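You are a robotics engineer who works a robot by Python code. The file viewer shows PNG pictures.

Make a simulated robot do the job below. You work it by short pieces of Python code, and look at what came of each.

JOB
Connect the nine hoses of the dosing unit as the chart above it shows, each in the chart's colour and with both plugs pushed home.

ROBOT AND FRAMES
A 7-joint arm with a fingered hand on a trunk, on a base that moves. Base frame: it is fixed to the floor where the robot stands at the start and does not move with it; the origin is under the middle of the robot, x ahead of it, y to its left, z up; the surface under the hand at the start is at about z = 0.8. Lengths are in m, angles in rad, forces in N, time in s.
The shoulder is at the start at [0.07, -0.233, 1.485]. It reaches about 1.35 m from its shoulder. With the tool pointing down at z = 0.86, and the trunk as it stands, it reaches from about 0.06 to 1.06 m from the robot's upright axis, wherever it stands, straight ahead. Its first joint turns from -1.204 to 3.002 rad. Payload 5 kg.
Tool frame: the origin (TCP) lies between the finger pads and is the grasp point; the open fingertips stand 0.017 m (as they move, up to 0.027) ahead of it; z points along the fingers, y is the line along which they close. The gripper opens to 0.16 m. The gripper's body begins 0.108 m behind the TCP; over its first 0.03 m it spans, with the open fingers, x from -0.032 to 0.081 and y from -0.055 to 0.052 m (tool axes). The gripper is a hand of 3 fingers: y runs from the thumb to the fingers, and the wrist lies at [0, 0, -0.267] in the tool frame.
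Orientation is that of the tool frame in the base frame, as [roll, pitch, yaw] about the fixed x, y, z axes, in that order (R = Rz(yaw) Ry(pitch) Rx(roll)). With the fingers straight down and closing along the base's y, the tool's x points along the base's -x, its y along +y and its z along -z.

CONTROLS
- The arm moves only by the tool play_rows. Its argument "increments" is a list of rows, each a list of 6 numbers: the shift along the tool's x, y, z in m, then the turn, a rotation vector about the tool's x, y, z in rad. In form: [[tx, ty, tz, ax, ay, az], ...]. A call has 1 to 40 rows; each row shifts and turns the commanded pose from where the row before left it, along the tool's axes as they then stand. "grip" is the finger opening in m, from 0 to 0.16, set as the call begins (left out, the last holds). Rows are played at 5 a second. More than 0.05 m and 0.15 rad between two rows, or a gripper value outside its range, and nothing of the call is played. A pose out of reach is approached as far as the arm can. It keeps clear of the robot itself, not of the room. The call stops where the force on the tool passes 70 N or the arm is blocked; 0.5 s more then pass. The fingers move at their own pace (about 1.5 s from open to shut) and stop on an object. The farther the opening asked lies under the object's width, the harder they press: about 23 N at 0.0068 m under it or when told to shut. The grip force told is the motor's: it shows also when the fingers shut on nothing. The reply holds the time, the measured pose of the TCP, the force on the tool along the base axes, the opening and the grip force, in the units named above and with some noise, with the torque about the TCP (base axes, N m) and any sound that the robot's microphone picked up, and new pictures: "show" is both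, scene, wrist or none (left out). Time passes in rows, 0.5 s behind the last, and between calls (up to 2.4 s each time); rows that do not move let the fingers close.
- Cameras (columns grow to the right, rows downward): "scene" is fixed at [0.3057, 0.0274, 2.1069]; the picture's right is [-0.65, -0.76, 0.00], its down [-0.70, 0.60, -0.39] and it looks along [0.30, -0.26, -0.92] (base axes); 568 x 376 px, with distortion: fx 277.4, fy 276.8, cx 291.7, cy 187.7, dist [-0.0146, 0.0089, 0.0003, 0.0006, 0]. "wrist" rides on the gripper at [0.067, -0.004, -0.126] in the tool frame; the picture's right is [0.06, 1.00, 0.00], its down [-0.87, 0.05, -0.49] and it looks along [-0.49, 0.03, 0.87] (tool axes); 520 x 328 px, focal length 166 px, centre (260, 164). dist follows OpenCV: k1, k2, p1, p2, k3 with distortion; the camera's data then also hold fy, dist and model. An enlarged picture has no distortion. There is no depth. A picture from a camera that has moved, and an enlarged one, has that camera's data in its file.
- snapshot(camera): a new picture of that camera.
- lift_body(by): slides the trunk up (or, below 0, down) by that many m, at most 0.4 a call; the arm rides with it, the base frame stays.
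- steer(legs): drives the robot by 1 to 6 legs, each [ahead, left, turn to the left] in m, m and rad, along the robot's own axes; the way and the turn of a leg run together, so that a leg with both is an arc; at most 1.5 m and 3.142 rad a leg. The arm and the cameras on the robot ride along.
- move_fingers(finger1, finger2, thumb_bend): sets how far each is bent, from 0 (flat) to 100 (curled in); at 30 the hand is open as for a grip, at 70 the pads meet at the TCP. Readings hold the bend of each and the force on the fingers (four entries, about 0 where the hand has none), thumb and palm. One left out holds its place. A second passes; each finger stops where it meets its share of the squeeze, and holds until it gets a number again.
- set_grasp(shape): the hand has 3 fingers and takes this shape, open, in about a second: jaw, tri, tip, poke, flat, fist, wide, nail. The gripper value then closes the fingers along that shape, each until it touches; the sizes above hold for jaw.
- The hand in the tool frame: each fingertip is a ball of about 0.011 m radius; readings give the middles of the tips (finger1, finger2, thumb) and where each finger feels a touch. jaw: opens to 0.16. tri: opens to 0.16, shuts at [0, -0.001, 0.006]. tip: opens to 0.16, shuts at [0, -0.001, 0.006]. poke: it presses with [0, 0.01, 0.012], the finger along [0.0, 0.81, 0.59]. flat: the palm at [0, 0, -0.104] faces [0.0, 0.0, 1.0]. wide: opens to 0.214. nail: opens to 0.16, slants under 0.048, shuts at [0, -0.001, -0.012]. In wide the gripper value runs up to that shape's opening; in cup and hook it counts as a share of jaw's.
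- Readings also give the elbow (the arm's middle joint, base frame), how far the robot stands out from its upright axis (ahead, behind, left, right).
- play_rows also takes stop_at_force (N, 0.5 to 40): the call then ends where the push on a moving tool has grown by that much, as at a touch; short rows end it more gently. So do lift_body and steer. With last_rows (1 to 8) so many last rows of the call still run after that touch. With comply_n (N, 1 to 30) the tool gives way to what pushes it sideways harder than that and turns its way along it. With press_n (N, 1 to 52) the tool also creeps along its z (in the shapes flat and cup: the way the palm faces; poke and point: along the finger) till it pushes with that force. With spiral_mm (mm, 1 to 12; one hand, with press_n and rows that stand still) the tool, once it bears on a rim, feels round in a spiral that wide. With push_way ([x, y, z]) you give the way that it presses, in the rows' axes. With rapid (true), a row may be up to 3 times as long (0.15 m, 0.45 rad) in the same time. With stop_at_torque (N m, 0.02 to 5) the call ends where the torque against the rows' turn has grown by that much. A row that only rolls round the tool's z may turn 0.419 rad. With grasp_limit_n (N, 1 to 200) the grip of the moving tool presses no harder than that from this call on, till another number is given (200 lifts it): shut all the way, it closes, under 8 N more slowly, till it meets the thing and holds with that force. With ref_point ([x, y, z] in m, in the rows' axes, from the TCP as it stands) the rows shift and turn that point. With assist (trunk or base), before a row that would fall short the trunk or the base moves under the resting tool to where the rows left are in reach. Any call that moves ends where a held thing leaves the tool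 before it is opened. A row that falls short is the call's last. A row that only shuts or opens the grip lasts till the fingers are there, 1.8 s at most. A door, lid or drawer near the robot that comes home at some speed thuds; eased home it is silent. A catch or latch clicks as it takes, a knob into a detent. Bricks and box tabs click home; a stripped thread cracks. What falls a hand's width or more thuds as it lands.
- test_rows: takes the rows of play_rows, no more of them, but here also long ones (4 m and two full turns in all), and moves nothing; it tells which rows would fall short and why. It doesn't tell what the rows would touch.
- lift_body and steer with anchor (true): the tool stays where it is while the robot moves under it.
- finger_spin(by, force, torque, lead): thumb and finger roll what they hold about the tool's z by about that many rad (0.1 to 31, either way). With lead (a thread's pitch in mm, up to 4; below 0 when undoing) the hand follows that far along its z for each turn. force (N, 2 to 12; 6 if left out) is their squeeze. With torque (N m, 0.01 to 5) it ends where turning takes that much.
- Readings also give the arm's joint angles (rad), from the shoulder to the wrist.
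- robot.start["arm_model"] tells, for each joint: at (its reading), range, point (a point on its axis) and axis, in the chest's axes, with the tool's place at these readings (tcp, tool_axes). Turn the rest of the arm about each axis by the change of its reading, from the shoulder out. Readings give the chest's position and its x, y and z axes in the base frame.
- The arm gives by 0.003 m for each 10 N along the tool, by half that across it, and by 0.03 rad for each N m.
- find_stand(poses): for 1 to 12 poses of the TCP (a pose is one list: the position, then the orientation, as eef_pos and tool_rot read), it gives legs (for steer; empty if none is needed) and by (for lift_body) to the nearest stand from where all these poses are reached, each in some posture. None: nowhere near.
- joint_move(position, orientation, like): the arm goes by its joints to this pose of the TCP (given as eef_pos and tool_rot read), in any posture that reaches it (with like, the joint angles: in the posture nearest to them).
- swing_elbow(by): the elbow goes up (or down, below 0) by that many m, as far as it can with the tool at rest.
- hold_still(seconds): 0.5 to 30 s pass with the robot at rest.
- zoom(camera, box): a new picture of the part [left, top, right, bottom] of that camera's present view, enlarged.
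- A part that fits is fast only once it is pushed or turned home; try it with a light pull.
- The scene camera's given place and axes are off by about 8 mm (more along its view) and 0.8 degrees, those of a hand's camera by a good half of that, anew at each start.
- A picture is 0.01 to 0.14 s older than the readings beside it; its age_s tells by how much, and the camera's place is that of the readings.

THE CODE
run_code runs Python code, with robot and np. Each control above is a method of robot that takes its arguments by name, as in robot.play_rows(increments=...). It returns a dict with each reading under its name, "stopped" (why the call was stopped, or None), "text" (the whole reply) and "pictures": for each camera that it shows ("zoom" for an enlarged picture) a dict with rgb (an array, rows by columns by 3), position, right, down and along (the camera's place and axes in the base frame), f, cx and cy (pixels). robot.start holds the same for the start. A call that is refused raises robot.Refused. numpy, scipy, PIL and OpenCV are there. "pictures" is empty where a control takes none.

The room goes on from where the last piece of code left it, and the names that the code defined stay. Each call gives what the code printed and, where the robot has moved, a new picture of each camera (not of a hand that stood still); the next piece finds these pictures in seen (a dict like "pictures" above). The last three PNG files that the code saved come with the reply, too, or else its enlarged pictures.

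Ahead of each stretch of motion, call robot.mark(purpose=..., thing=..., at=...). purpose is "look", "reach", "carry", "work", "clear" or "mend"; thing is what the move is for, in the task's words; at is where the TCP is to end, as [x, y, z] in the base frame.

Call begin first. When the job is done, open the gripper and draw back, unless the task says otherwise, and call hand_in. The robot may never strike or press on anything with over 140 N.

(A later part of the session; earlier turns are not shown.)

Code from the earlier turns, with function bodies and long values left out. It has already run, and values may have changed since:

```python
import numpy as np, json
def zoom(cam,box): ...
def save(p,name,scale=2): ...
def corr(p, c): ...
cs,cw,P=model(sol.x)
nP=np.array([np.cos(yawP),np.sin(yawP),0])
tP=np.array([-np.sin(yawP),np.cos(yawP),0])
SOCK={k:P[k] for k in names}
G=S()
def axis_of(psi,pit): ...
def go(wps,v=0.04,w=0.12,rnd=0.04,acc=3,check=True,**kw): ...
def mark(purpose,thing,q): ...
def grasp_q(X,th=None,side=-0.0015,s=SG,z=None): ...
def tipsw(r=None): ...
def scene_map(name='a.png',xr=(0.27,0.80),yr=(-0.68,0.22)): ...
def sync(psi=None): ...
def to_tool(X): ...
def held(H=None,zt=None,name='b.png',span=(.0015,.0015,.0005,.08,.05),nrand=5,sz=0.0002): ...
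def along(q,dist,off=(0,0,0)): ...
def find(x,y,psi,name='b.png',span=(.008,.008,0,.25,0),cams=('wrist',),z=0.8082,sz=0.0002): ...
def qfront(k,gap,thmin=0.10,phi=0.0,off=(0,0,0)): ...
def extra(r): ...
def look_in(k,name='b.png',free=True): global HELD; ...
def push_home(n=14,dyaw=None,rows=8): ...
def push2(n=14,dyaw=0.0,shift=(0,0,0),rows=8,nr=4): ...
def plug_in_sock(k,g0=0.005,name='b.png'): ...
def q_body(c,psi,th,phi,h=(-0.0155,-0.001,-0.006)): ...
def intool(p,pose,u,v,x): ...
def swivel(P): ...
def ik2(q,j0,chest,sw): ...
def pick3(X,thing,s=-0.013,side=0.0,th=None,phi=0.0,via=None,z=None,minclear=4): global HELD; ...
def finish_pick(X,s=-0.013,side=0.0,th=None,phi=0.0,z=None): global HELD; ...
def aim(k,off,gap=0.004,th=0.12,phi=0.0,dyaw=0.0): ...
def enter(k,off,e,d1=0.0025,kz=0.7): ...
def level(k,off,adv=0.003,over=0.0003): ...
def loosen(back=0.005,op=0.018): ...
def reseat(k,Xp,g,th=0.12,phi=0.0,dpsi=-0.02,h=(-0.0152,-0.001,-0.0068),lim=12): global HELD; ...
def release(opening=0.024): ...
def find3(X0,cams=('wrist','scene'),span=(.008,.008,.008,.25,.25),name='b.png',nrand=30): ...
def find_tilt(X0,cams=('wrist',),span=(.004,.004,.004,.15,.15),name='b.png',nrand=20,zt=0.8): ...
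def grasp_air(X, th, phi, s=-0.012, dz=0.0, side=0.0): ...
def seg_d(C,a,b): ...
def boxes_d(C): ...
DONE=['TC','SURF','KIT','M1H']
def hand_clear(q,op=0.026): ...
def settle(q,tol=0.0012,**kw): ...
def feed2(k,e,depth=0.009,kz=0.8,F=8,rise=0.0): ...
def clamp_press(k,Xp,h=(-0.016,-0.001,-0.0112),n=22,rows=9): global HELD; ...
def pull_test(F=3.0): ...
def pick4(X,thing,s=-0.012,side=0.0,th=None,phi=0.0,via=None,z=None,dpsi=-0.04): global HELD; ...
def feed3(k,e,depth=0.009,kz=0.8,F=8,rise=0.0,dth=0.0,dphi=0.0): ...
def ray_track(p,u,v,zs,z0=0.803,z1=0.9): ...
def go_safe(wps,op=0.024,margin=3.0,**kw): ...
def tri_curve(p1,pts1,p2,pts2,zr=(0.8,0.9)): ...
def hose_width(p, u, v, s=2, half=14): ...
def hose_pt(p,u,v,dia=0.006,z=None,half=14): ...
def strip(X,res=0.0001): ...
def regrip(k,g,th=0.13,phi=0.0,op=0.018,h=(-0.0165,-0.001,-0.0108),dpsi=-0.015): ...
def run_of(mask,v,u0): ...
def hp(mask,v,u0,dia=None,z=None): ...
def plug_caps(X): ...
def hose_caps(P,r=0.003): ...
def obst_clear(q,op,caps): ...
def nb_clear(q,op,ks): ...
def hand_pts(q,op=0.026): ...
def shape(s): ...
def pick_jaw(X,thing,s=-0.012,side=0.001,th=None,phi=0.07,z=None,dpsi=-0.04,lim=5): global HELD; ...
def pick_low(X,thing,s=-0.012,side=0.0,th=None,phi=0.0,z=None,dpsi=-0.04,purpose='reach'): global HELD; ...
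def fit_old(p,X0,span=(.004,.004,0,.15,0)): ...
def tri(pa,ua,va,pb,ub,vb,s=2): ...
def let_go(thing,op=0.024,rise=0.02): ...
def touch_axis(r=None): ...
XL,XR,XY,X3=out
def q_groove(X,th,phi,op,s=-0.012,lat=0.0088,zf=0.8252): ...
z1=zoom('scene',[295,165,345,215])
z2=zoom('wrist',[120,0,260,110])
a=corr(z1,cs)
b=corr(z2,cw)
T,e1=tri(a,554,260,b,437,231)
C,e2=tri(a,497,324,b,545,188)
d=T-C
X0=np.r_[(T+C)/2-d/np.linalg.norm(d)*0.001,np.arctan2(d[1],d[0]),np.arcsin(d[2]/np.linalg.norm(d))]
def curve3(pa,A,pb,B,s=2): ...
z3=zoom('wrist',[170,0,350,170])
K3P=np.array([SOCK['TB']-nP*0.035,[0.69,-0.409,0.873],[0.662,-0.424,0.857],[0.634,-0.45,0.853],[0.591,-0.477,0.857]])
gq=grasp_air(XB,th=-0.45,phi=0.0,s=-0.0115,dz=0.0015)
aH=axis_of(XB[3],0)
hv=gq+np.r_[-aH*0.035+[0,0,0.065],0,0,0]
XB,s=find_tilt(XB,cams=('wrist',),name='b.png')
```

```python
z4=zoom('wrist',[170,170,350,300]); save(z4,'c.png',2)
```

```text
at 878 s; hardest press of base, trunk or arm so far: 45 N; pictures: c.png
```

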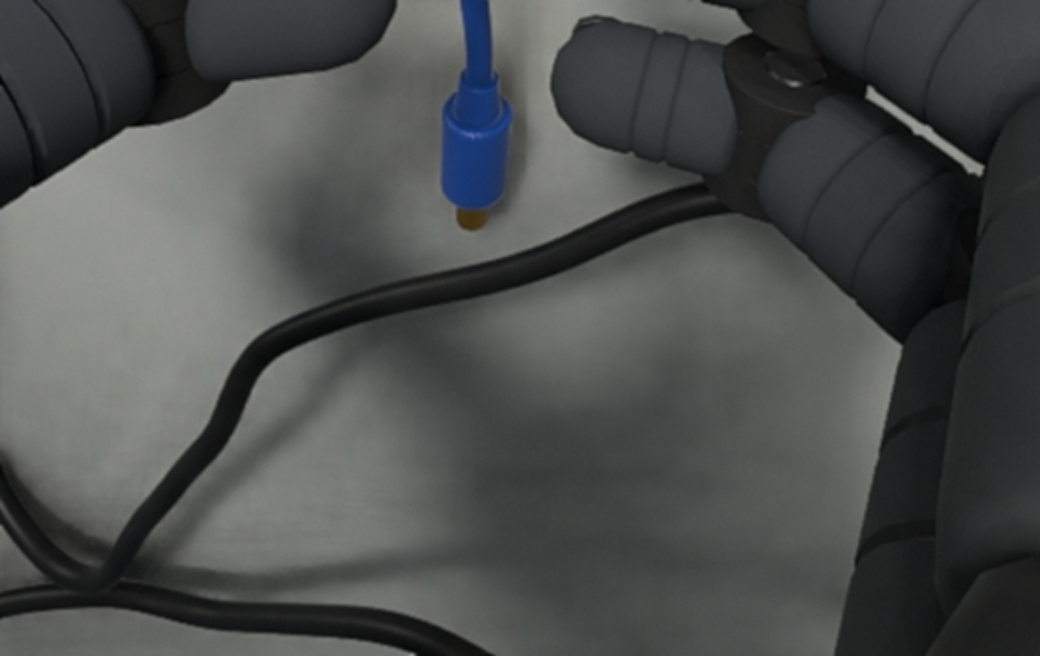

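```python
c4=corr(z4,cw)
K3Q=curve3(c4,[(700,199),(620,228),(520,270),(400,298),(270,345)],b,[(603,650),(560,520),(515,400),(470,335),(400,260),(300,120),(205,10),(110,-3)])
K3P=np.vstack([SOCK['TB']-nP*0.035,K3Q])
gq=grasp_air(XB,th=-0.45,phi=0.0,s=-0.0115,dz=0.0015); print(gq.round(4))
ax=axis_of(XB[3],XB[4])
for t in (0,0.01,0.02,0.03,0.04,0.05,0.06):
    q=gq+np.r_[-ax*t,0,0,0]; C,rr=hand_pts(q,0.022); D=np.min([seg_d(C,a_,b_)-rr-0.003 for a_,b_,_ in hose_caps(K3P)],0); i=D.argmin(); print(t,round(D[i]*1000,1),i,C[i].round(3))
print(G.q.round(3))
```

```text
[ 0.64  -0.404  0.924] 1.6
[ 0.646 -0.424  0.875] 0.7
[ 0.639 -0.453  0.832] 0.0
[ 0.628 -0.6    0.556] 0.3
[ 0.578 -0.58   0.673] 0.1
[ 0.6196 -0.4263  0.8252 -1.2927 -0.45    0.    ]
0 10.4 36 [ 0.645 -0.433  0.819]
0.01 3.7 32 [ 0.676 -0.417  0.896]
0.02 -5.4 32 [ 0.674 -0.409  0.902]
0.03 -13.1 32 [ 0.671 -0.401  0.907]
0.04 -8.0 32 [ 0.669 -0.393  0.913]
0.05 -8.7 56 [ 0.64  -0.424  0.945]
0.06 -14.9 50 [ 0.672 -0.403  0.911]
[ 0.611 -0.394  0.89  -1.294 -0.45   0.   ]
at 878 s; hardest press of base, trunk or arm so far: 45 N; pictures: none, as the robot has not moved
```

```python
print(tri(a,690,235,c4,268,347), tri(b,205,10,c4,268,347))
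K3Q=curve3(c4,[(700,199),(620,228),(520,270),(400,298),(270,345)],a,[(245,65),(330,127),(425,185),(540,200),(620,228),(690,235),(750,208),(830,193)])
```

```text
(array([ 0.5941, -0.4819,  0.8439]), np.float64(0.00302462251893174)) (array([ 0.5713, -0.619 ,  0.6078]), np.float64(0.0010455305523355423))
[ 0.639 -0.402  0.926] 0.1
[ 0.631 -0.407  0.929] 0.0
[ 0.624 -0.418  0.92 ] 0.2
[ 0.611 -0.41   0.952] 0.0
[ 0.597 -0.458  0.882] 0.1
at 878 s; hardest press of base, trunk or arm so far: 45 N; pictures: none, as the robot has not moved
```

```python
sync()
r=go([gq+np.r_[-ax*0.058+[0,0,0.002],0,0,0],gq+np.r_[-ax*0.02,0,0,0],gq],v=0.012,w=0.06,rnd=0.012,acc=2,check=False,stop_at_force=4); extra(r); tipsw()
XB,s=find_tilt(XB,cams=('wrist',),name='b.png'); print((to_tool(XB)[0]*1000).round(1),to_tool(XB)[1].round(3))
```

```text
t 881.8 pos [0.6195, -0.423, 0.8148] F [-1.3, -0.9, 1.1] open 0.0242 ff 0.0 stop None j [1.206, 0.571, -2.211, 0.328, -1.054, 1.047, 1.246]
   pinch [ 0.621  -0.428   0.8256 -1.2899 -0.451  -0.0014] off mm [ 1.4 -1.7  0.4] rot mrad [0.6 1.7 2.8]
  F [-1.3, -0.9, 1.1] forces [0.1, 0.0, 0.0] ff 0.0 tips [[0.0157, 0.0232, -0.012], [-0.0151, 0.022, -0.0122], [0.0003, -0.0244, -0.0135]] 
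  world [[0.6393, -0.408, 0.8324], [0.6459, -0.4351, 0.8192], [0.5976, -0.4352, 0.8271]] touch [] t 881.8
plug [ 0.6221 -0.4358  0.8172 -1.2908 -0.5599] score 0.93 tip [ 0.6283 -0.4576  0.803 ]
[-11.7  -1.   -6.9] [-0.994 -0.002  0.109]
at 882 s; hardest press of base, trunk or arm so far: 45 N; pictures: scene, wrist, b.png
```

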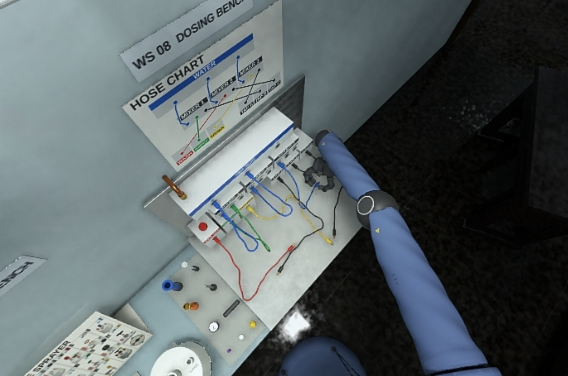

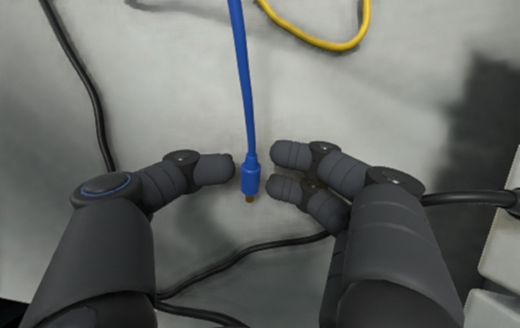

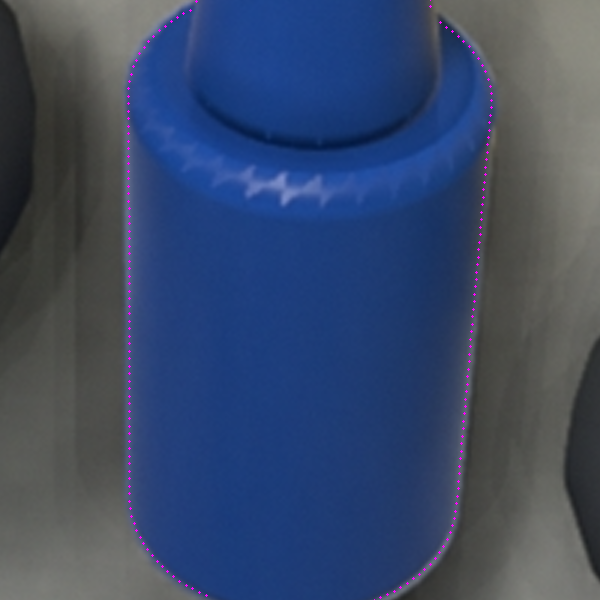

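```python
sync(); q=G.q.copy(); q[:3]+=G.R@np.array([0,-0.0003,0.0042]); settle(q)
h=to_tool(XB); print((h[0]*1000).round(1))
r=robot.play_rows(increments=[[0]*6],grip=0.0,grasp_limit_n=6); G.last=r; tipsw(); extra(r)
HELD=to_tool(XB); H,sc=held(HELD,span=(.003,.003,.002,.2,.1),nrand=10,sz=0.001); HELD=H; sync()
```

```text
settled, off [0.8 0.5 0.6]
[-12.1  -1.6 -10.7]
  F [-1.3, 0.0, 2.4] forces [0.7, 1.7, 2.5] ff 5.9 tips [[0.0155, 0.0125, -0.0121], [-0.0155, 0.0156, -0.0115], [-0.0009, -0.0181, -0.0129]] 
  world [[0.6279, -0.4103, 0.8274], [0.6385, -0.436, 0.8134], [0.6026, -0.4333, 0.8211]] touch [[0.6211, -0.4164, 0.8294], [0.6301, -0.4379, 0.8144], [0.6121, -0.4316, 0.8217]] t 883.6
held [ 0.62   -0.4362  0.8194 -1.393  -0.5572] score 0.87 in tool mm [-11.1  -1.4 -12.8] [-0.99  -0.086  0.108]
at 884 s; hardest press of base, trunk or arm so far: 45 N; pictures: scene, wrist, b.png
```

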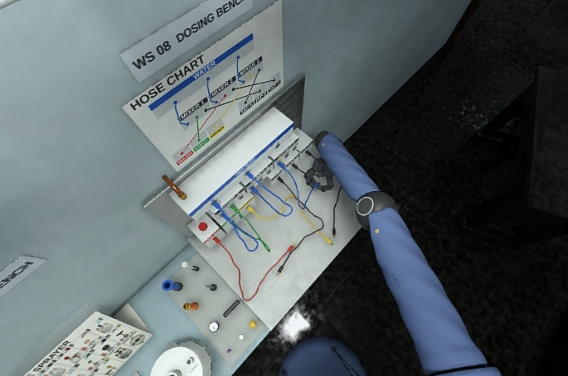

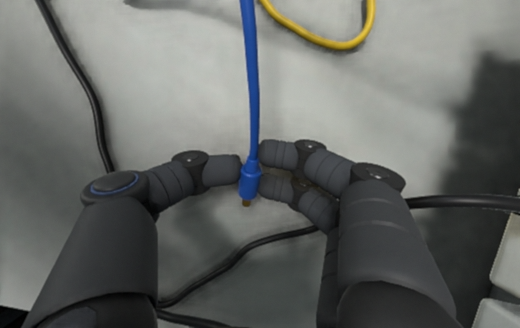

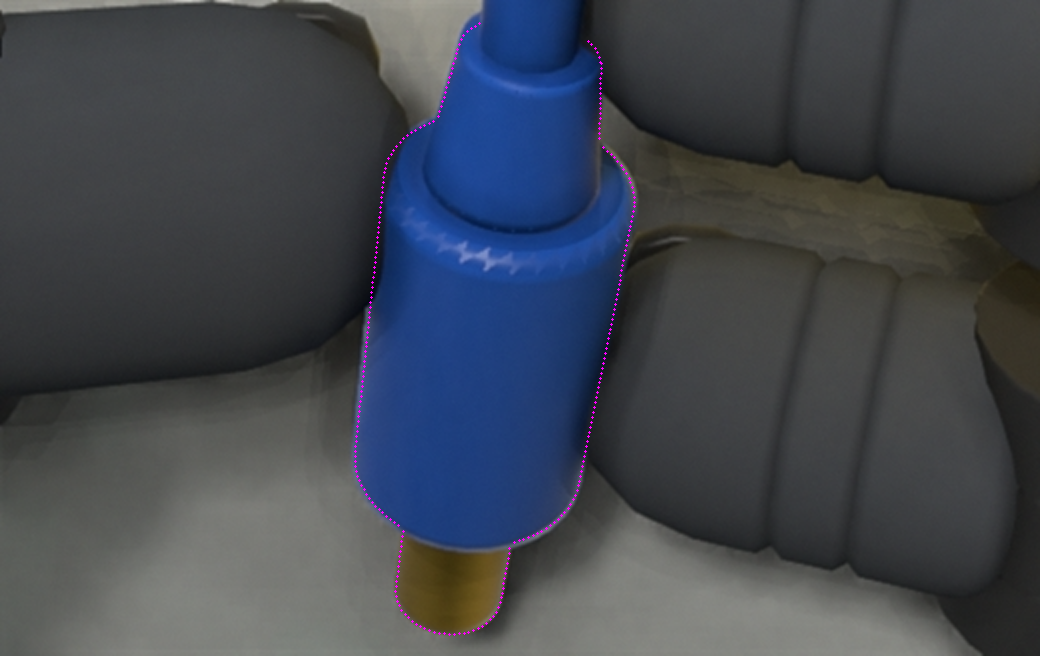

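```python
k='W3'; sync(); q0=G.q.copy(); mark('carry','blue hose second plug',qfront(k,0.018,0.085))
r=go([q0+np.r_[-ax*0.012+[0,0,0.004],0,0,0],q0+np.r_[-ax*0.04+[0,0,0.018],0,0,0]],v=0.01,rnd=0.01,acc=2,check=False,grip=0.0,grasp_limit_n=13); tipsw(); extra(r)
H,sc=held(HELD,span=(.003,.003,.002,.2,.1),nrand=10,sz=0.001); HELD=H; sync(); print(qfront(k,0.018,0.085))
```

```text
t 886.2 pos [0.6073, -0.3891, 0.8515] F [-0.6, -0.8, 0.1] open 0.0084 ff 12.9 stop None j [1.258, 0.752, -1.873, 0.688, -1.189, 0.66, 1.262]
   pinch [ 0.6088 -0.3941  0.8623 -1.292  -0.449  -0.0032] off mm [-0.6 -0.4 -1.2] rot mrad [-2.6  0.2 -2.1]
  F [-0.6, -0.8, 0.1] forces [3.3, 6.8, 11.3] ff 12.9 tips [[0.0143, 0.0121, -0.0118], [-0.0149, 0.0138, -0.0109], [0.0002, -0.0168, -0.0136]] 
  world [[0.6168, -0.3783, 0.8683], [0.6256, -0.4028, 0.8548], [0.5928, -0.3992, 0.8639]] touch [[0.6102, -0.3834, 0.8714], [0.6181, -0.4061, 0.8564], [0.6015, -0.3986, 0.8635]] t 886.2
held [ 0.6099 -0.404   0.8603 -1.4123 -0.5617] score 0.95 in tool mm [-11.   -1.5 -13.2] [-0.989 -0.099  0.113]
[ 0.6973 -0.3093  1.17    0.1945  0.1142  0.    ]
at 886 s; hardest press of base, trunk or arm so far: 45 N; pictures: scene, wrist, b.png
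```

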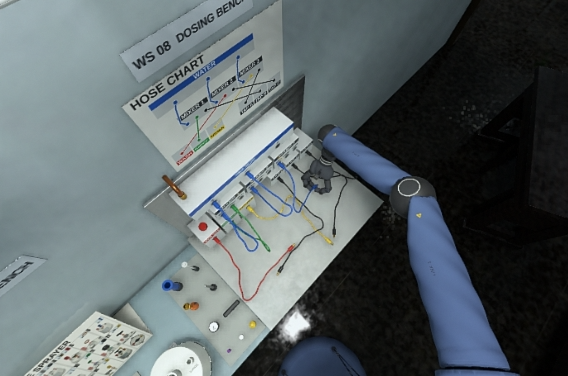

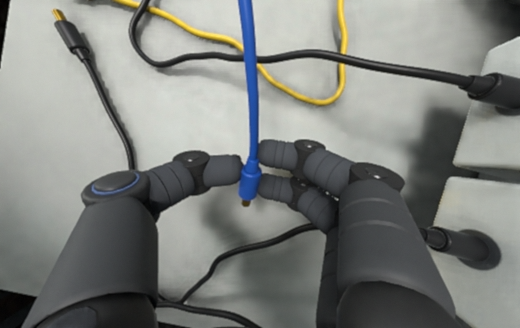

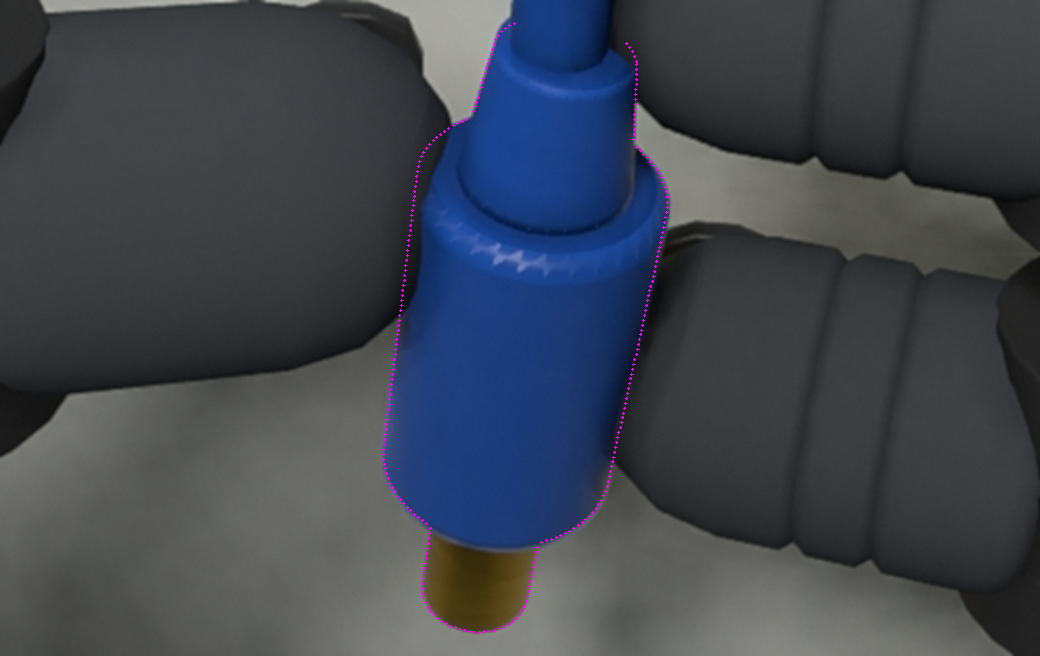

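```python
qf=qfront(k,0.018,0.085)
r=go_safe([[0.60,-0.395,0.97,-0.9,-0.2,0],[0.61,-0.385,1.10,-0.2,0.05,0],[0.645,-0.33,1.17,0.15,0.11,0],along(qf,-0.02),qf],op=0.008,v=0.026,w=0.11,rnd=0.05,acc=3); tipsw()
OFF,e,inl=look_in(k,free=True)
```

```text
least room unit 30.9 at row 18 of 19
t 891.1 pos [0.7016, -0.308, 1.1562] F [-0.8, -0.4, 0.0] open 0.0083 ff 13.2 stop None j [1.812, 0.848, -2.019, 1.353, -1.232, 0.173, 0.312]
   pinch [ 0.7003 -0.3083  1.1681  0.196   0.113   0.0036] off mm [ 3.   1.  -1.9] rot mrad [3.3 1.9 1.5]
  F [-0.8, -0.4, 0.0] forces [3.0, 6.7, 11.0] ff 13.2 tips [[0.0143, 0.0121, -0.0118], [-0.0149, 0.0138, -0.0109], [0.0002, -0.0168, -0.0136]] 
  world [[0.684, -0.2992, 1.1664], [0.7122, -0.2919, 1.1688], [0.7032, -0.3249, 1.1696]] touch [[0.6873, -0.3066, 1.1709], [0.7136, -0.3005, 1.1717], [0.7024, -0.3153, 1.1707]] t 891.1
held [ 0.7089 -0.3081  1.1738  0.0896  0.0021] score 0.94 in tool mm [-11.   -1.4 -14.1] [-0.988 -0.107  0.109]
tip rel socket mm: in -17.2 left 0.4 up 1.4 | yaw -0.006 pitch 0.002
socket seen: left 0.7 up 0.8  r 12.1 inl 0.92
  tip rel SEEN socket: in -17.2 left -0.3 up 0.7
at 891 s; hardest press of base, trunk or arm so far: 45 N; pictures: scene, wrist, b.png
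```

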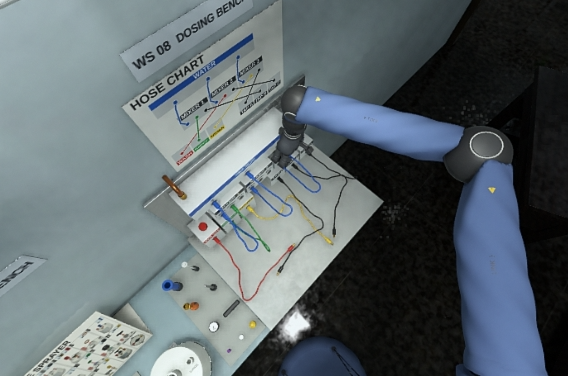

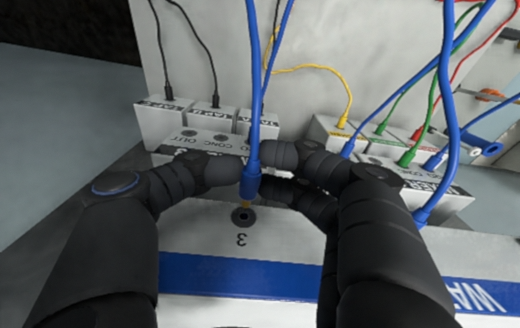

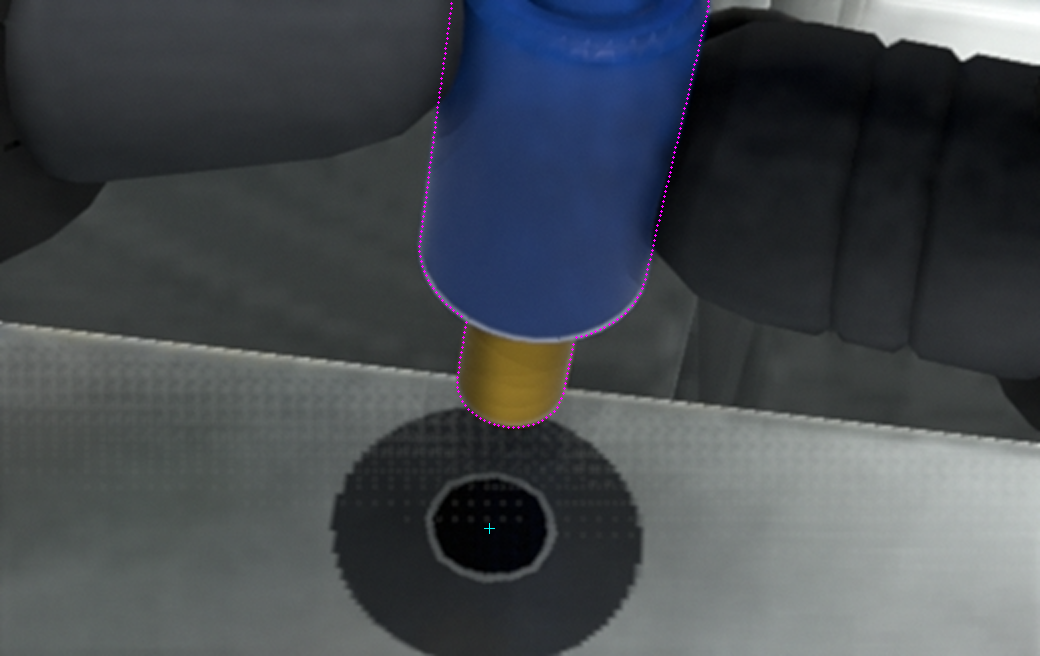

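```python
mark('work','blue hose plug into WATER 3',along(G.q,0.03))
OFF,e,inl=aim(k,OFF,0.005,0.11,0.0,dyaw=-0.01)
assert abs(e@tP)<0.002 and abs(e[2])<0.0025
d=feed3(k,e,depth=0.009,kz=0.8,F=7,rise=0.0)
Xp,g=plug_in_sock(k,max(0.002,0.014-d)); touch_axis()
```

```text
aim [ 0.7103 -0.3071  1.1699  0.1929  0.11    0.    ] plug pitch 0.000 {'j5': np.float64(242.1), 'fore': np.float64(248.7), 'l56': np.float64(195.6), 'j6': np.float64(160.6), 'l7': np.float64(102.4)}
t 892.1 pos [0.7114, -0.3059, 1.1571] F [-0.9, 0.5, 0.2] open 0.0083 ff 13.5 stop None j [1.803, 0.827, -2.018, 1.316, -1.23, 0.182, 0.3]
   pinch [ 0.7101 -0.3062  1.169   0.196   0.112   0.0036] off mm [-0.2  1.  -0.9] rot mrad [ 3.9 -1.3  3.1]
held [ 0.72   -0.3075  1.1712  0.0908  0.0116] score 0.92 in tool mm [-10.6  -1.4 -14.2] [-0.989 -0.106  0.099]
tip rel socket mm: in -6.1 left -0.1 up -0.9 | yaw -0.004 pitch 0.012
socket seen: left -0.4 up -1.0  r 12.1 inl 0.90
  tip rel SEEN socket: in -6.1 left 0.4 up 0.1
t 894.6 pos [0.7279, -0.305, 1.1554] F [-2.5, -2.9, -0.3] open 0.0084 ff 13.1 stop stopped in row 7: the force on the tool changed by as much as was asked; the commanded pose now lies on the row's line, as far along as the tool got j [1.791, 0.801, -2.014, 1.269, -1.229, 0.194, 0.283]
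   pinch [ 0.7266 -0.3053  1.1673  0.196   0.115   0.0036] off mm [0. 0. 0.] rot mrad [0. 0. 0.]
  F [-2.5, -2.9, -0.3] forces [3.1, 6.2, 12.8] ff 13.1 tips [[0.015, 0.0128, -0.012], [-0.0149, 0.0138, -0.0109], [0.0002, -0.0168, -0.0136]] 
  world [[0.7094, -0.2957, 1.1656], [0.7385, -0.2889, 1.168], [0.7295, -0.3219, 1.1688]] touch [[0.7135, -0.303, 1.1693], [0.7388, -0.2973, 1.1705], [0.7291, -0.313, 1.1711]] t 894.6
fed: tip in 10.3 left 1.3 up -0.1
W3 gap 3.9 mm yaw -0.017 pitch 0.040 score 0.95 in tool [-10.5  -1.6 -15.4] [-0.99  -0.118  0.073]
touch (in,up) mm [(-39.6, -2.8), (-13.9, -1.7), (-25.1, -1.0)]
at 895 s; hardest press of base, trunk or arm so far: 45 N; pictures: scene, wrist, b.png
```

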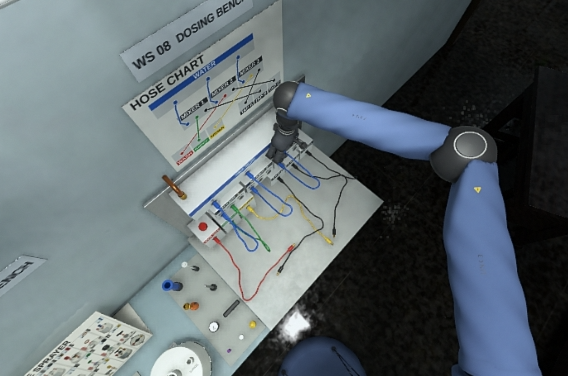

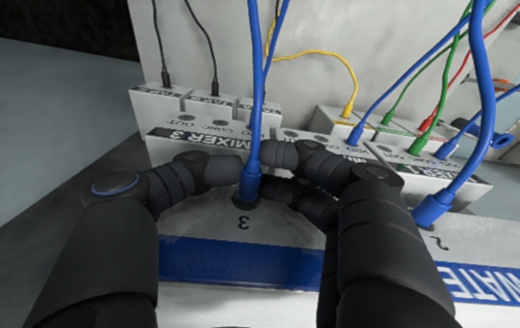

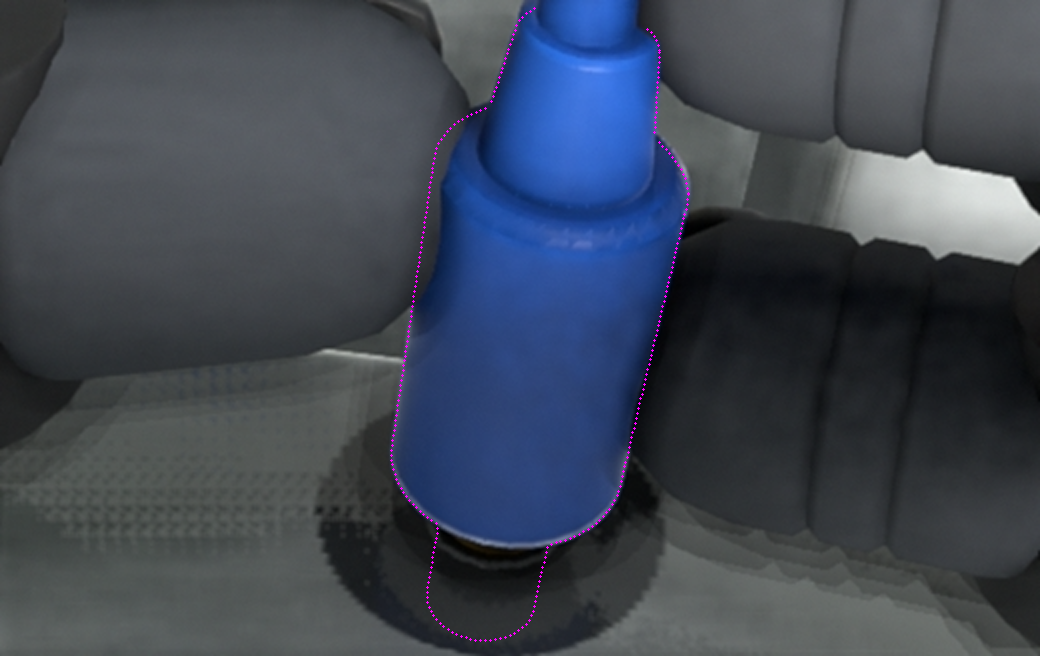

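```python
Xp,g=regrip(k,g,th=0.12,phi=0.0,dpsi=-0.07,h=(-0.0165,-0.001,-0.0095))
assert g<0.009
snap,g=clamp_press(k,Xp); print(snap,g)
```

```text
regrip [ 0.7194 -0.3054  1.173   0.0252  0.12    0.    ] room at home {'unit': 0.2}
t 896.8 pos [0.7189, -0.3061, 1.1611] F [0.0, 1.0, 0.0] open 0.0179 ff 0.0 stop None j [1.787, 0.817, -1.983, 1.3, -1.258, 0.15, 0.464]
   pinch [ 0.7175 -0.3061  1.173   0.0234  0.118  -0.0016] off mm [-1.  -0.6  0.1] rot mrad [-1.6  2.  -1.8]
W3 gap 6.4 mm yaw -0.015 pitch 0.017 score 0.83 in tool [-17.4  -0.3  -8.1] [-0.994  0.055  0.098]
adjust [-1.3  0.   3.3]
  F [-1.4, -1.1, 0.1] forces [2.6, 7.7, 16.9] ff 20.3 tips [[0.015, 0.0064, -0.0115], [-0.0146, 0.0164, -0.0123], [-0.0006, -0.017, -0.013]] 
  world [[0.7039, -0.3008, 1.1668], [0.733, -0.2901, 1.171], [0.7198, -0.3238, 1.1701]] touch [[0.711, -0.3052, 1.1692], [0.7348, -0.2983, 1.1706], [0.7227, -0.3158, 1.1715]] t 898.7
press went in 5.3 left -1.1 up -1.0 | stop: None [-14.26, -2.37, 0.92] [0.05, -0.31, -0.03] [ 0.723 -0.306  1.17   0.023  0.118  0.   ]
   >> ['heard: snap']
  F [-20.9, -1.7, 1.8] forces [6.1, 10.9, 23.0] ff 20.2 tips [[0.0153, 0.0061, -0.0116], [-0.0154, 0.0156, -0.011], [0.0011, -0.0168, -0.0144]] 
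  world [[0.7102, -0.2993, 1.1665], [0.7405, -0.2892, 1.1696], [0.7244, -0.3219, 1.171]] touch [[0.7164, -0.3026, 1.1687], [0.7414, -0.2963, 1.1705], [0.7294, -0.3138, 1.1714]] t 900.6
W3 gap 2.1 mm yaw 0.018 pitch 0.035 score 0.95 in tool [-15.3  -0.3 -12.7] [-0.993  0.09   0.082]
True 0.0021051956956740516
at 901 s; hardest press of base, trunk or arm so far: 45 N; pictures: scene, wrist, b.png
```

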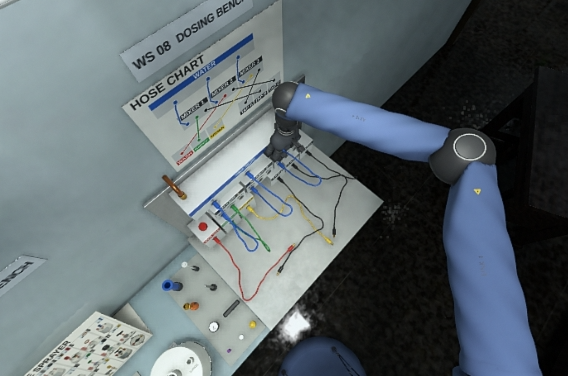

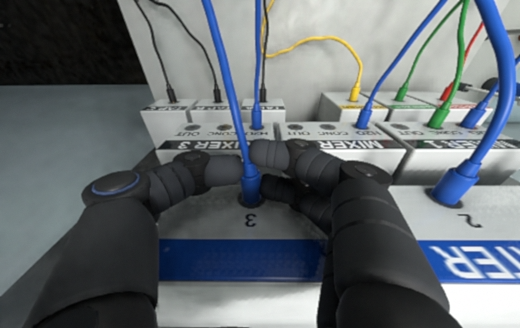

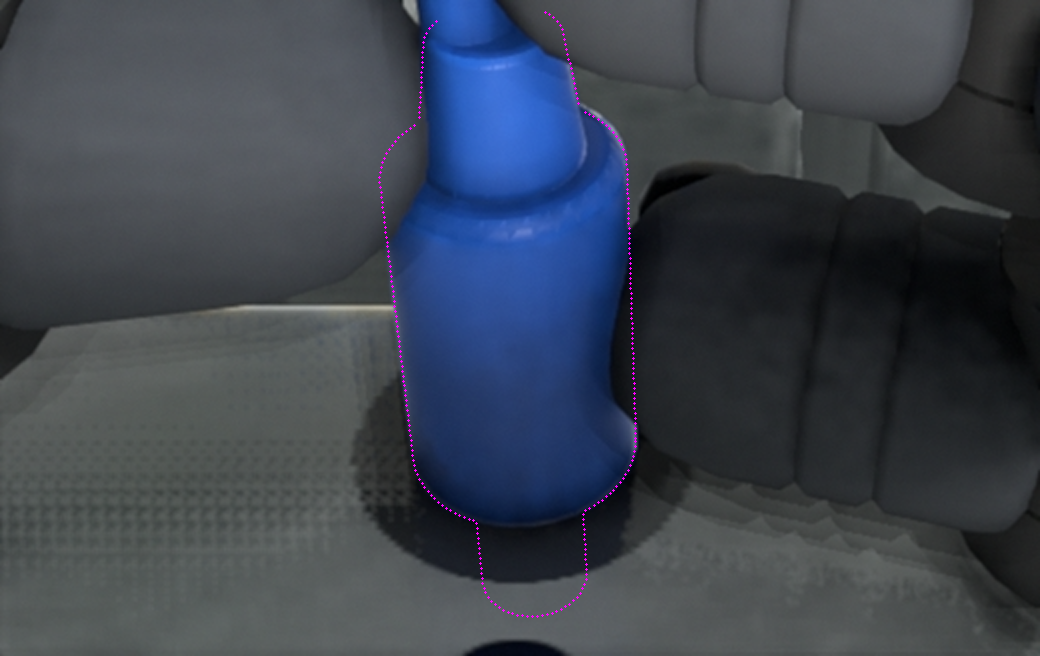

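```python
pull_test(5.0); Xp,g=plug_in_sock(k,0.0)
DONE.append(k); sync(); q0=G.q.copy()
mark('clear','blue hose plug in WATER 3',along(q0,-0.03,(0,0,0.04))); release(0.022)
r=go([along(q0,-0.004,(0,0,0.012)),along(q0,-0.025,(0,0,0.042))],v=0.015,rnd=0.01,acc=2,check=False); extra(r)
tv=scene_map('a.png')
```

```text
pull: hand moved -0.4 mm, pull 5.5 N [ 5.63 -1.12  0.36]
W3 gap -1.3 mm yaw 0.012 pitch 0.070 score 0.83 in tool [-18.1  -0.6 -10.9] [-0.996  0.082  0.045]
t 905.7 pos [0.6989, -0.3068, 1.1988] F [0.4, -0.6, -0.2] open 0.0224 ff 0.0 stop None j [1.883, 0.845, -2.039, 1.379, -1.278, 0.183, 0.501]
   pinch [ 0.6975 -0.3068  1.2107  0.0247  0.115   0.0006] off mm [-0.7  0.3 -2.1] rot mrad [0.3 0.7 0.4]
at 906 s; hardest press of base, trunk or arm so far: 45 N; pictures: scene, wrist, b.png, a.png
```

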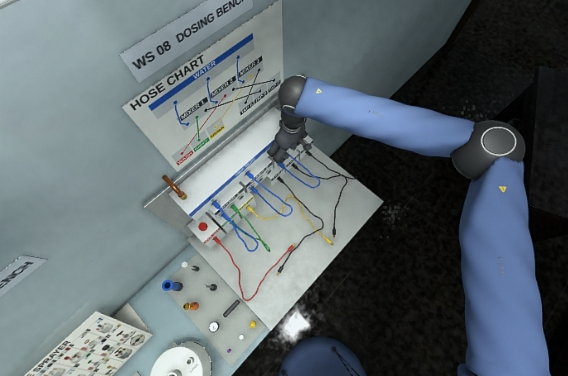

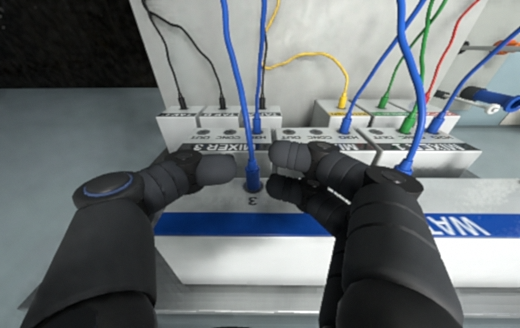

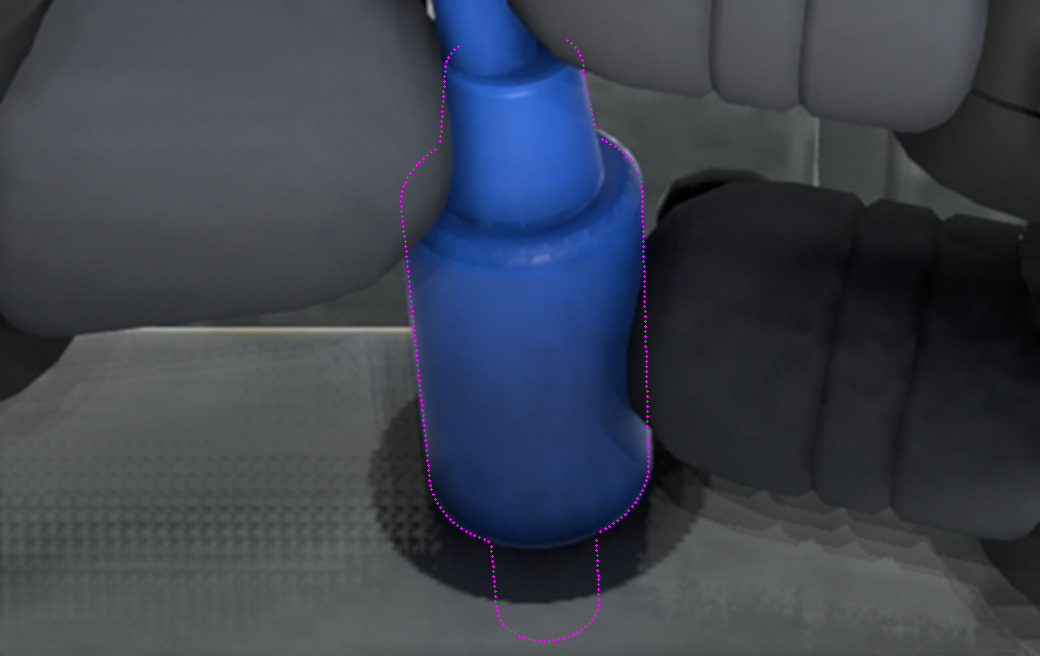

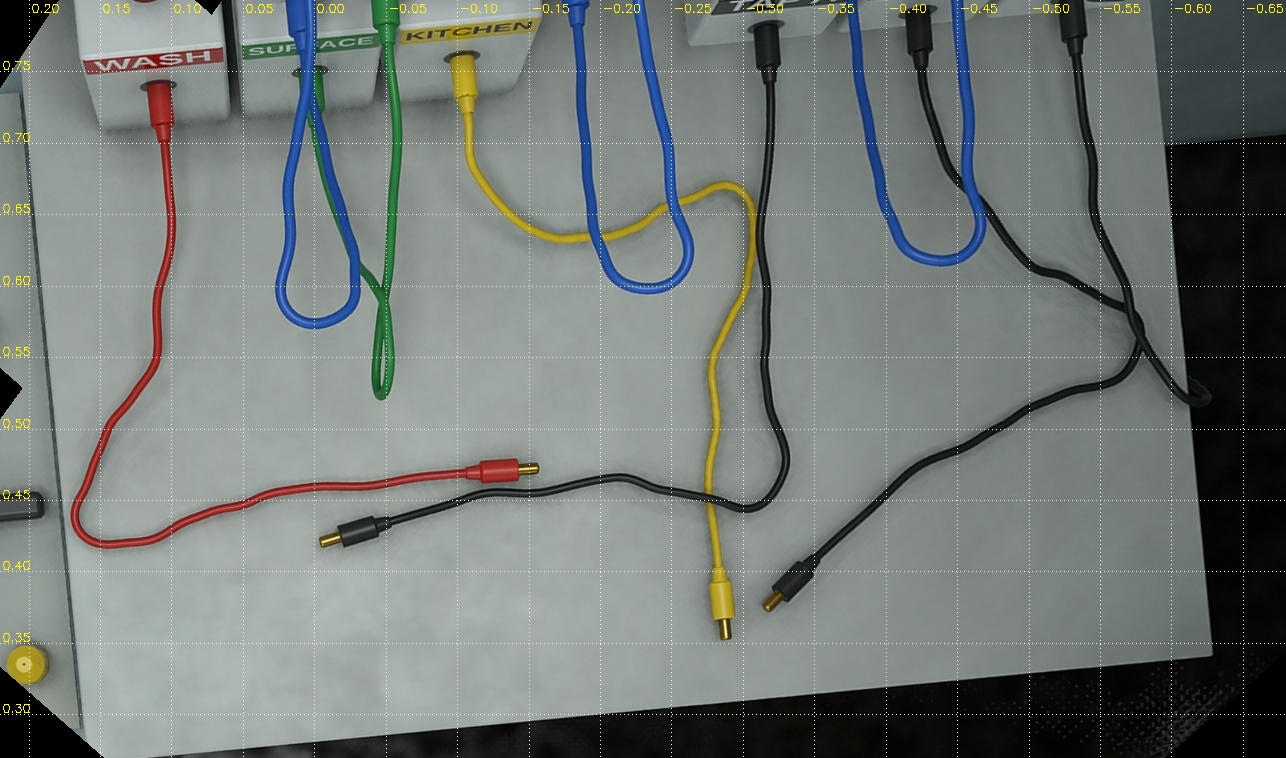

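```python
XY,s=find(0.372,-0.286,-3.08,name='c.png',cams=('scene',),span=(.012,.006,0,.1,0)); XY[4]=0
X3,s=find(X3[0],X3[1],X3[3],name='b.png',cams=('scene',),span=(.006,.006,0,.1,0)); X3[4]=0
for op in (0.024,0.018):
  for phi in (0,0.1,0.2,0.3):
    for side in (0,-0.003):
        q=grasp_q(XY,th=0.12,side=side,s=-0.012,z=0.812+abs(phi)*0.018); q[5]=phi; q[3]+=2*np.pi-0.04
        print(op,phi,side,'K3b %.1f table %.1f'%tuple(np.array(obst_clear(q,op,plug_caps(X3)))*1000),'own %.1f'%(obst_clear(q,op,plug_caps(XY))[0]*1000))
```

```text
plug [ 0.3798 -0.2853  0.8082 -3.0369 -0.0071] score 0.84
plug [ 0.3928 -0.3341  0.8082  2.3639 -0.0228] score 0.97
0.024 0 0 K3b -6.6 table -1.3 own 4.0
0.024 0 -0.003 K3b -5.6 table -1.3 own 1.1
0.024 0.1 0 K3b -2.4 table -0.1 own 4.4
0.024 0.1 -0.003 K3b -1.4 table -0.1 own 2.3
0.024 0.2 0 K3b 1.2 table -0.7 own 4.0
0.024 0.2 -0.003 K3b 2.8 table -0.7 own 4.0
0.024 0.3 0 K3b 5.0 table -1.2 own 3.3
0.024 0.3 -0.003 K3b 6.5 table -1.2 own 6.0
0.018 0 0 K3b -5.5 table -1.3 own 1.1
0.018 0 -0.003 K3b -5.3 table -1.3 own -1.7
0.018 0.1 0 K3b -1.6 table 0.2 own 1.5
0.018 0.1 -0.003 K3b -0.1 table 0.2 own -0.4
0.018 0.2 0 K3b 2.4 table -0.1 own 1.2
0.018 0.2 -0.003 K3b 3.8 table -0.1 own 1.3
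0.018 0.3 0 K3b 5.7 table -0.3 own 0.6
0.018 0.3 -0.003 K3b 7.5 table -0.3 own 3.4
at 906 s; hardest press of base, trunk or arm so far: 45 N; pictures: c.png, b.png
```

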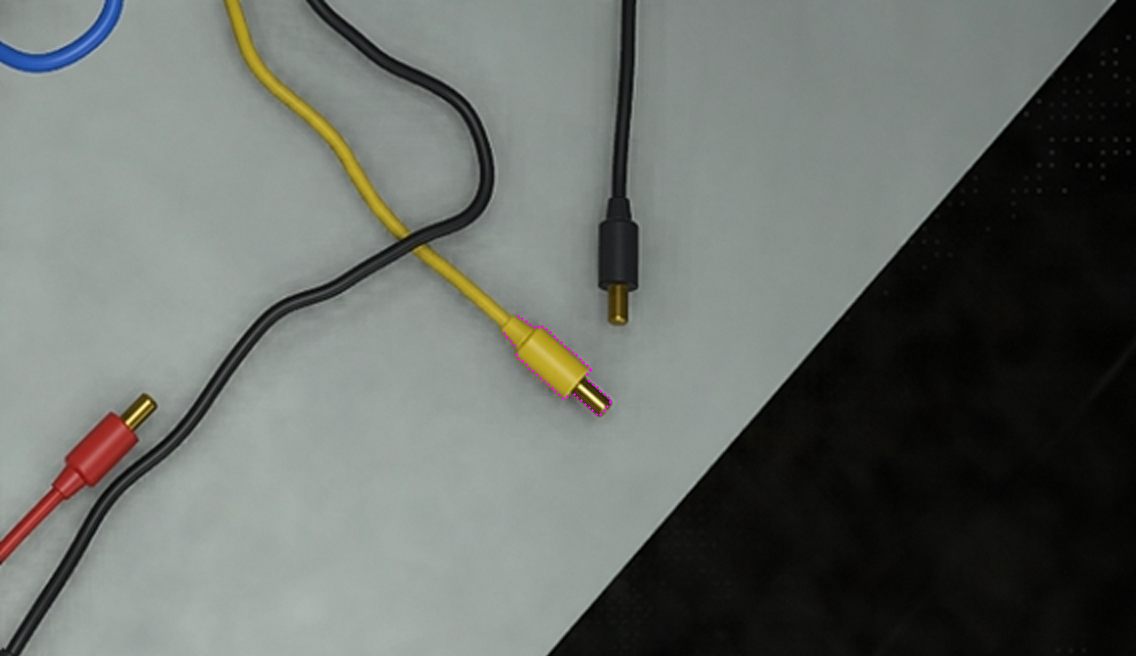

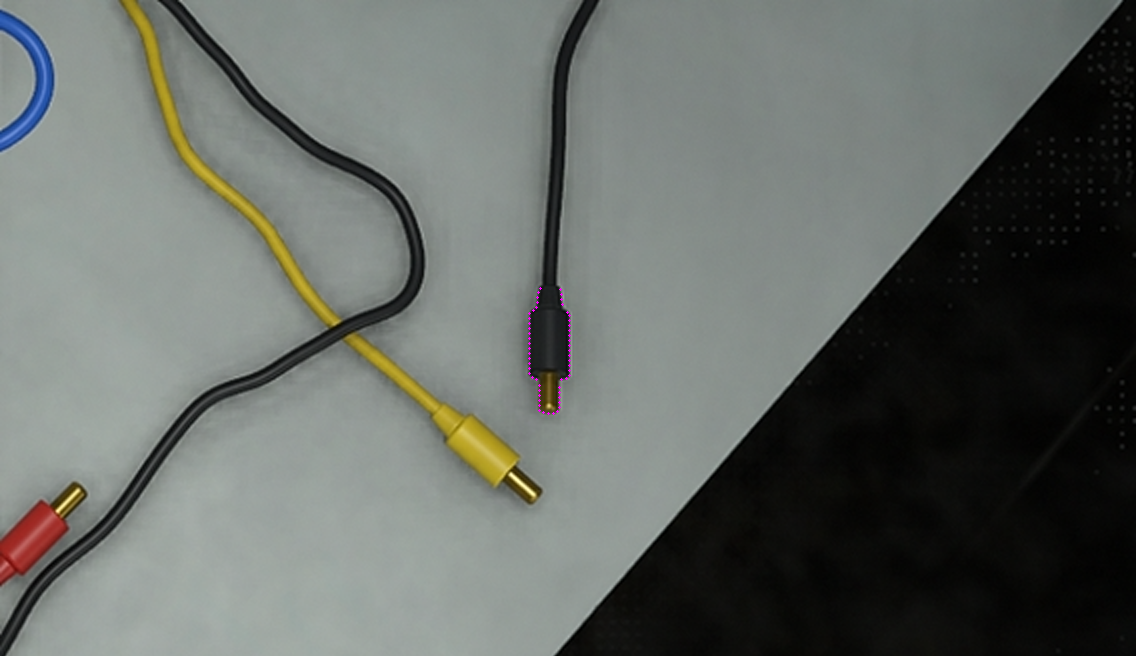

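```python
gq=grasp_q(XY,th=0.1,side=-0.001,s=-0.012,z=0.816); gq[5]=0.22; gq[3]+=2*np.pi-0.04; mark('reach','yellow hose plug',gq)
r=go_safe([[0.56,-0.305,1.225,0.5,0.1,0],[0.42,-0.295,1.12,1.7,0.1,0.05],[0.395,-0.285,0.93,2.9,0.1,0.18],gq+[0,0,0.034,0,0,0]],op=0.022,v=0.032,w=0.13,rnd=0.07,grip=0.021)
XY,s=find(XY[0],XY[1],XY[3],span=(.005,.005,0,.1,0)); XY[4]=0
```

```text
least room plug W3 35.7 at row 0 of 28
t 911.7 pos [0.3913, -0.2843, 0.8354] F [-0.1, 0.0, 0.3] open 0.0221 ff 0.1 stop None j [1.443, 0.915, -2.182, 1.777, -1.119, -0.305, -2.323]
   pinch [ 0.3923 -0.2816  0.847   3.1989  0.0995  0.2255] off mm [ 0.7  1.4 -2.9] rot mrad [-5.5 -0.8 -7.3]
plug [ 0.382  -0.2828  0.8083 -3.0405  0.0381] score 0.88
at 912 s; hardest press of base, trunk or arm so far: 45 N; pictures: scene, wrist, b.png
```

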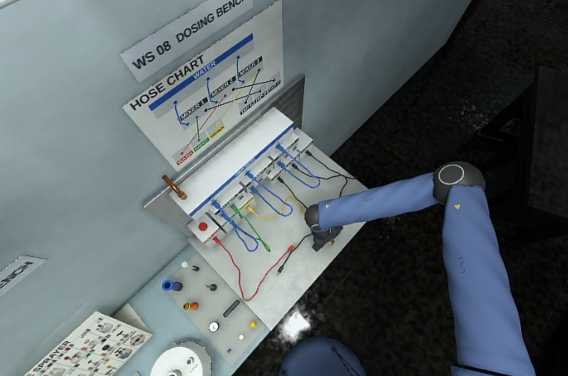

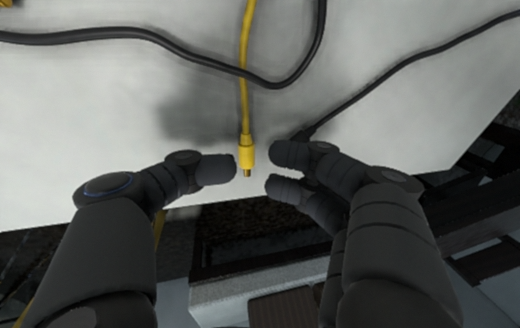

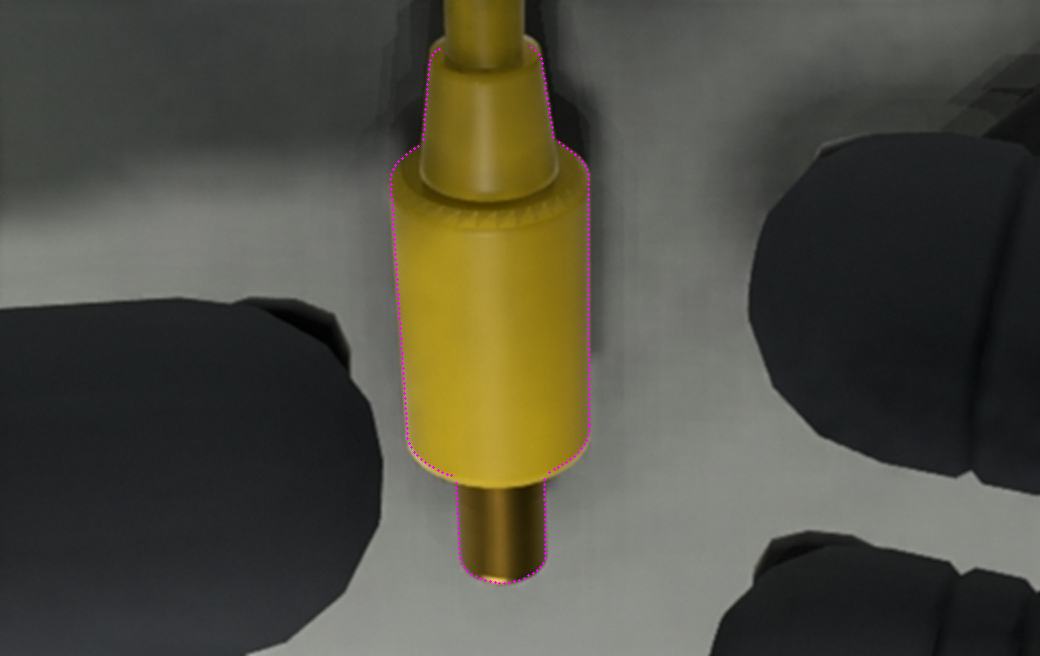

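```python
H,sc=pick_low(XY,'yellow hose plug',s=-0.012,side=-0.001,th=0.1,phi=0.21)
```

```text
t 912.9 pos [0.39, -0.285, 0.8176] F [0.1, -0.5, 0.1] open 0.0221 ff 0.1 stop None j [1.417, 0.913, -2.18, 1.749, -1.082, -0.3, -2.353]
   pinch [ 0.3911 -0.2825  0.8293  3.2001  0.1001  0.2056] off mm [-2.8 -1.8 -1.6] rot mrad [ 4.4  0.4 -2.6]
t 914.5 pos [0.3908, -0.2848, 0.8041] F [-0.3, 0.4, 0.7] open 0.022 ff 0.0 stop stopped in row 5: the force on the tool changed by as much as was asked; the commanded pose now lies on the row's line, as far along as the tool got j [1.393, 0.904, -2.178, 1.724, -1.061, -0.304, -2.365]
   pinch [ 0.3919 -0.2823  0.8158  3.2001  0.1011  0.2036] off mm [0. 0. 0.] rot mrad [0. 0. 0.]
before closing [-10.7  -1.9  -2.4]
  F [0.2, 0.0, 0.7] forces [0.0, 1.2, 1.0] ff 0.1 tips [[0.016, 0.0138, -0.0118], [-0.0142, 0.0144, -0.0105], [-0.0002, -0.0167, -0.0131]] 
  world [[0.4088, -0.2962, 0.8161], [0.3786, -0.2982, 0.8179], [0.391, -0.2667, 0.8126]] touch [None, [0.3773, -0.2905, 0.8118], [0.3911, -0.2757, 0.8097]] t 915.2
held [ 0.382  -0.2831  0.8097 -3.0801  0.0491] score 0.77 in tool mm [-12.5  -2.3  -3.8] [-0.999  0.011  0.052]
at 916 s; hardest press of base, trunk or arm so far: 45 N; pictures: scene, wrist, b.png
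```

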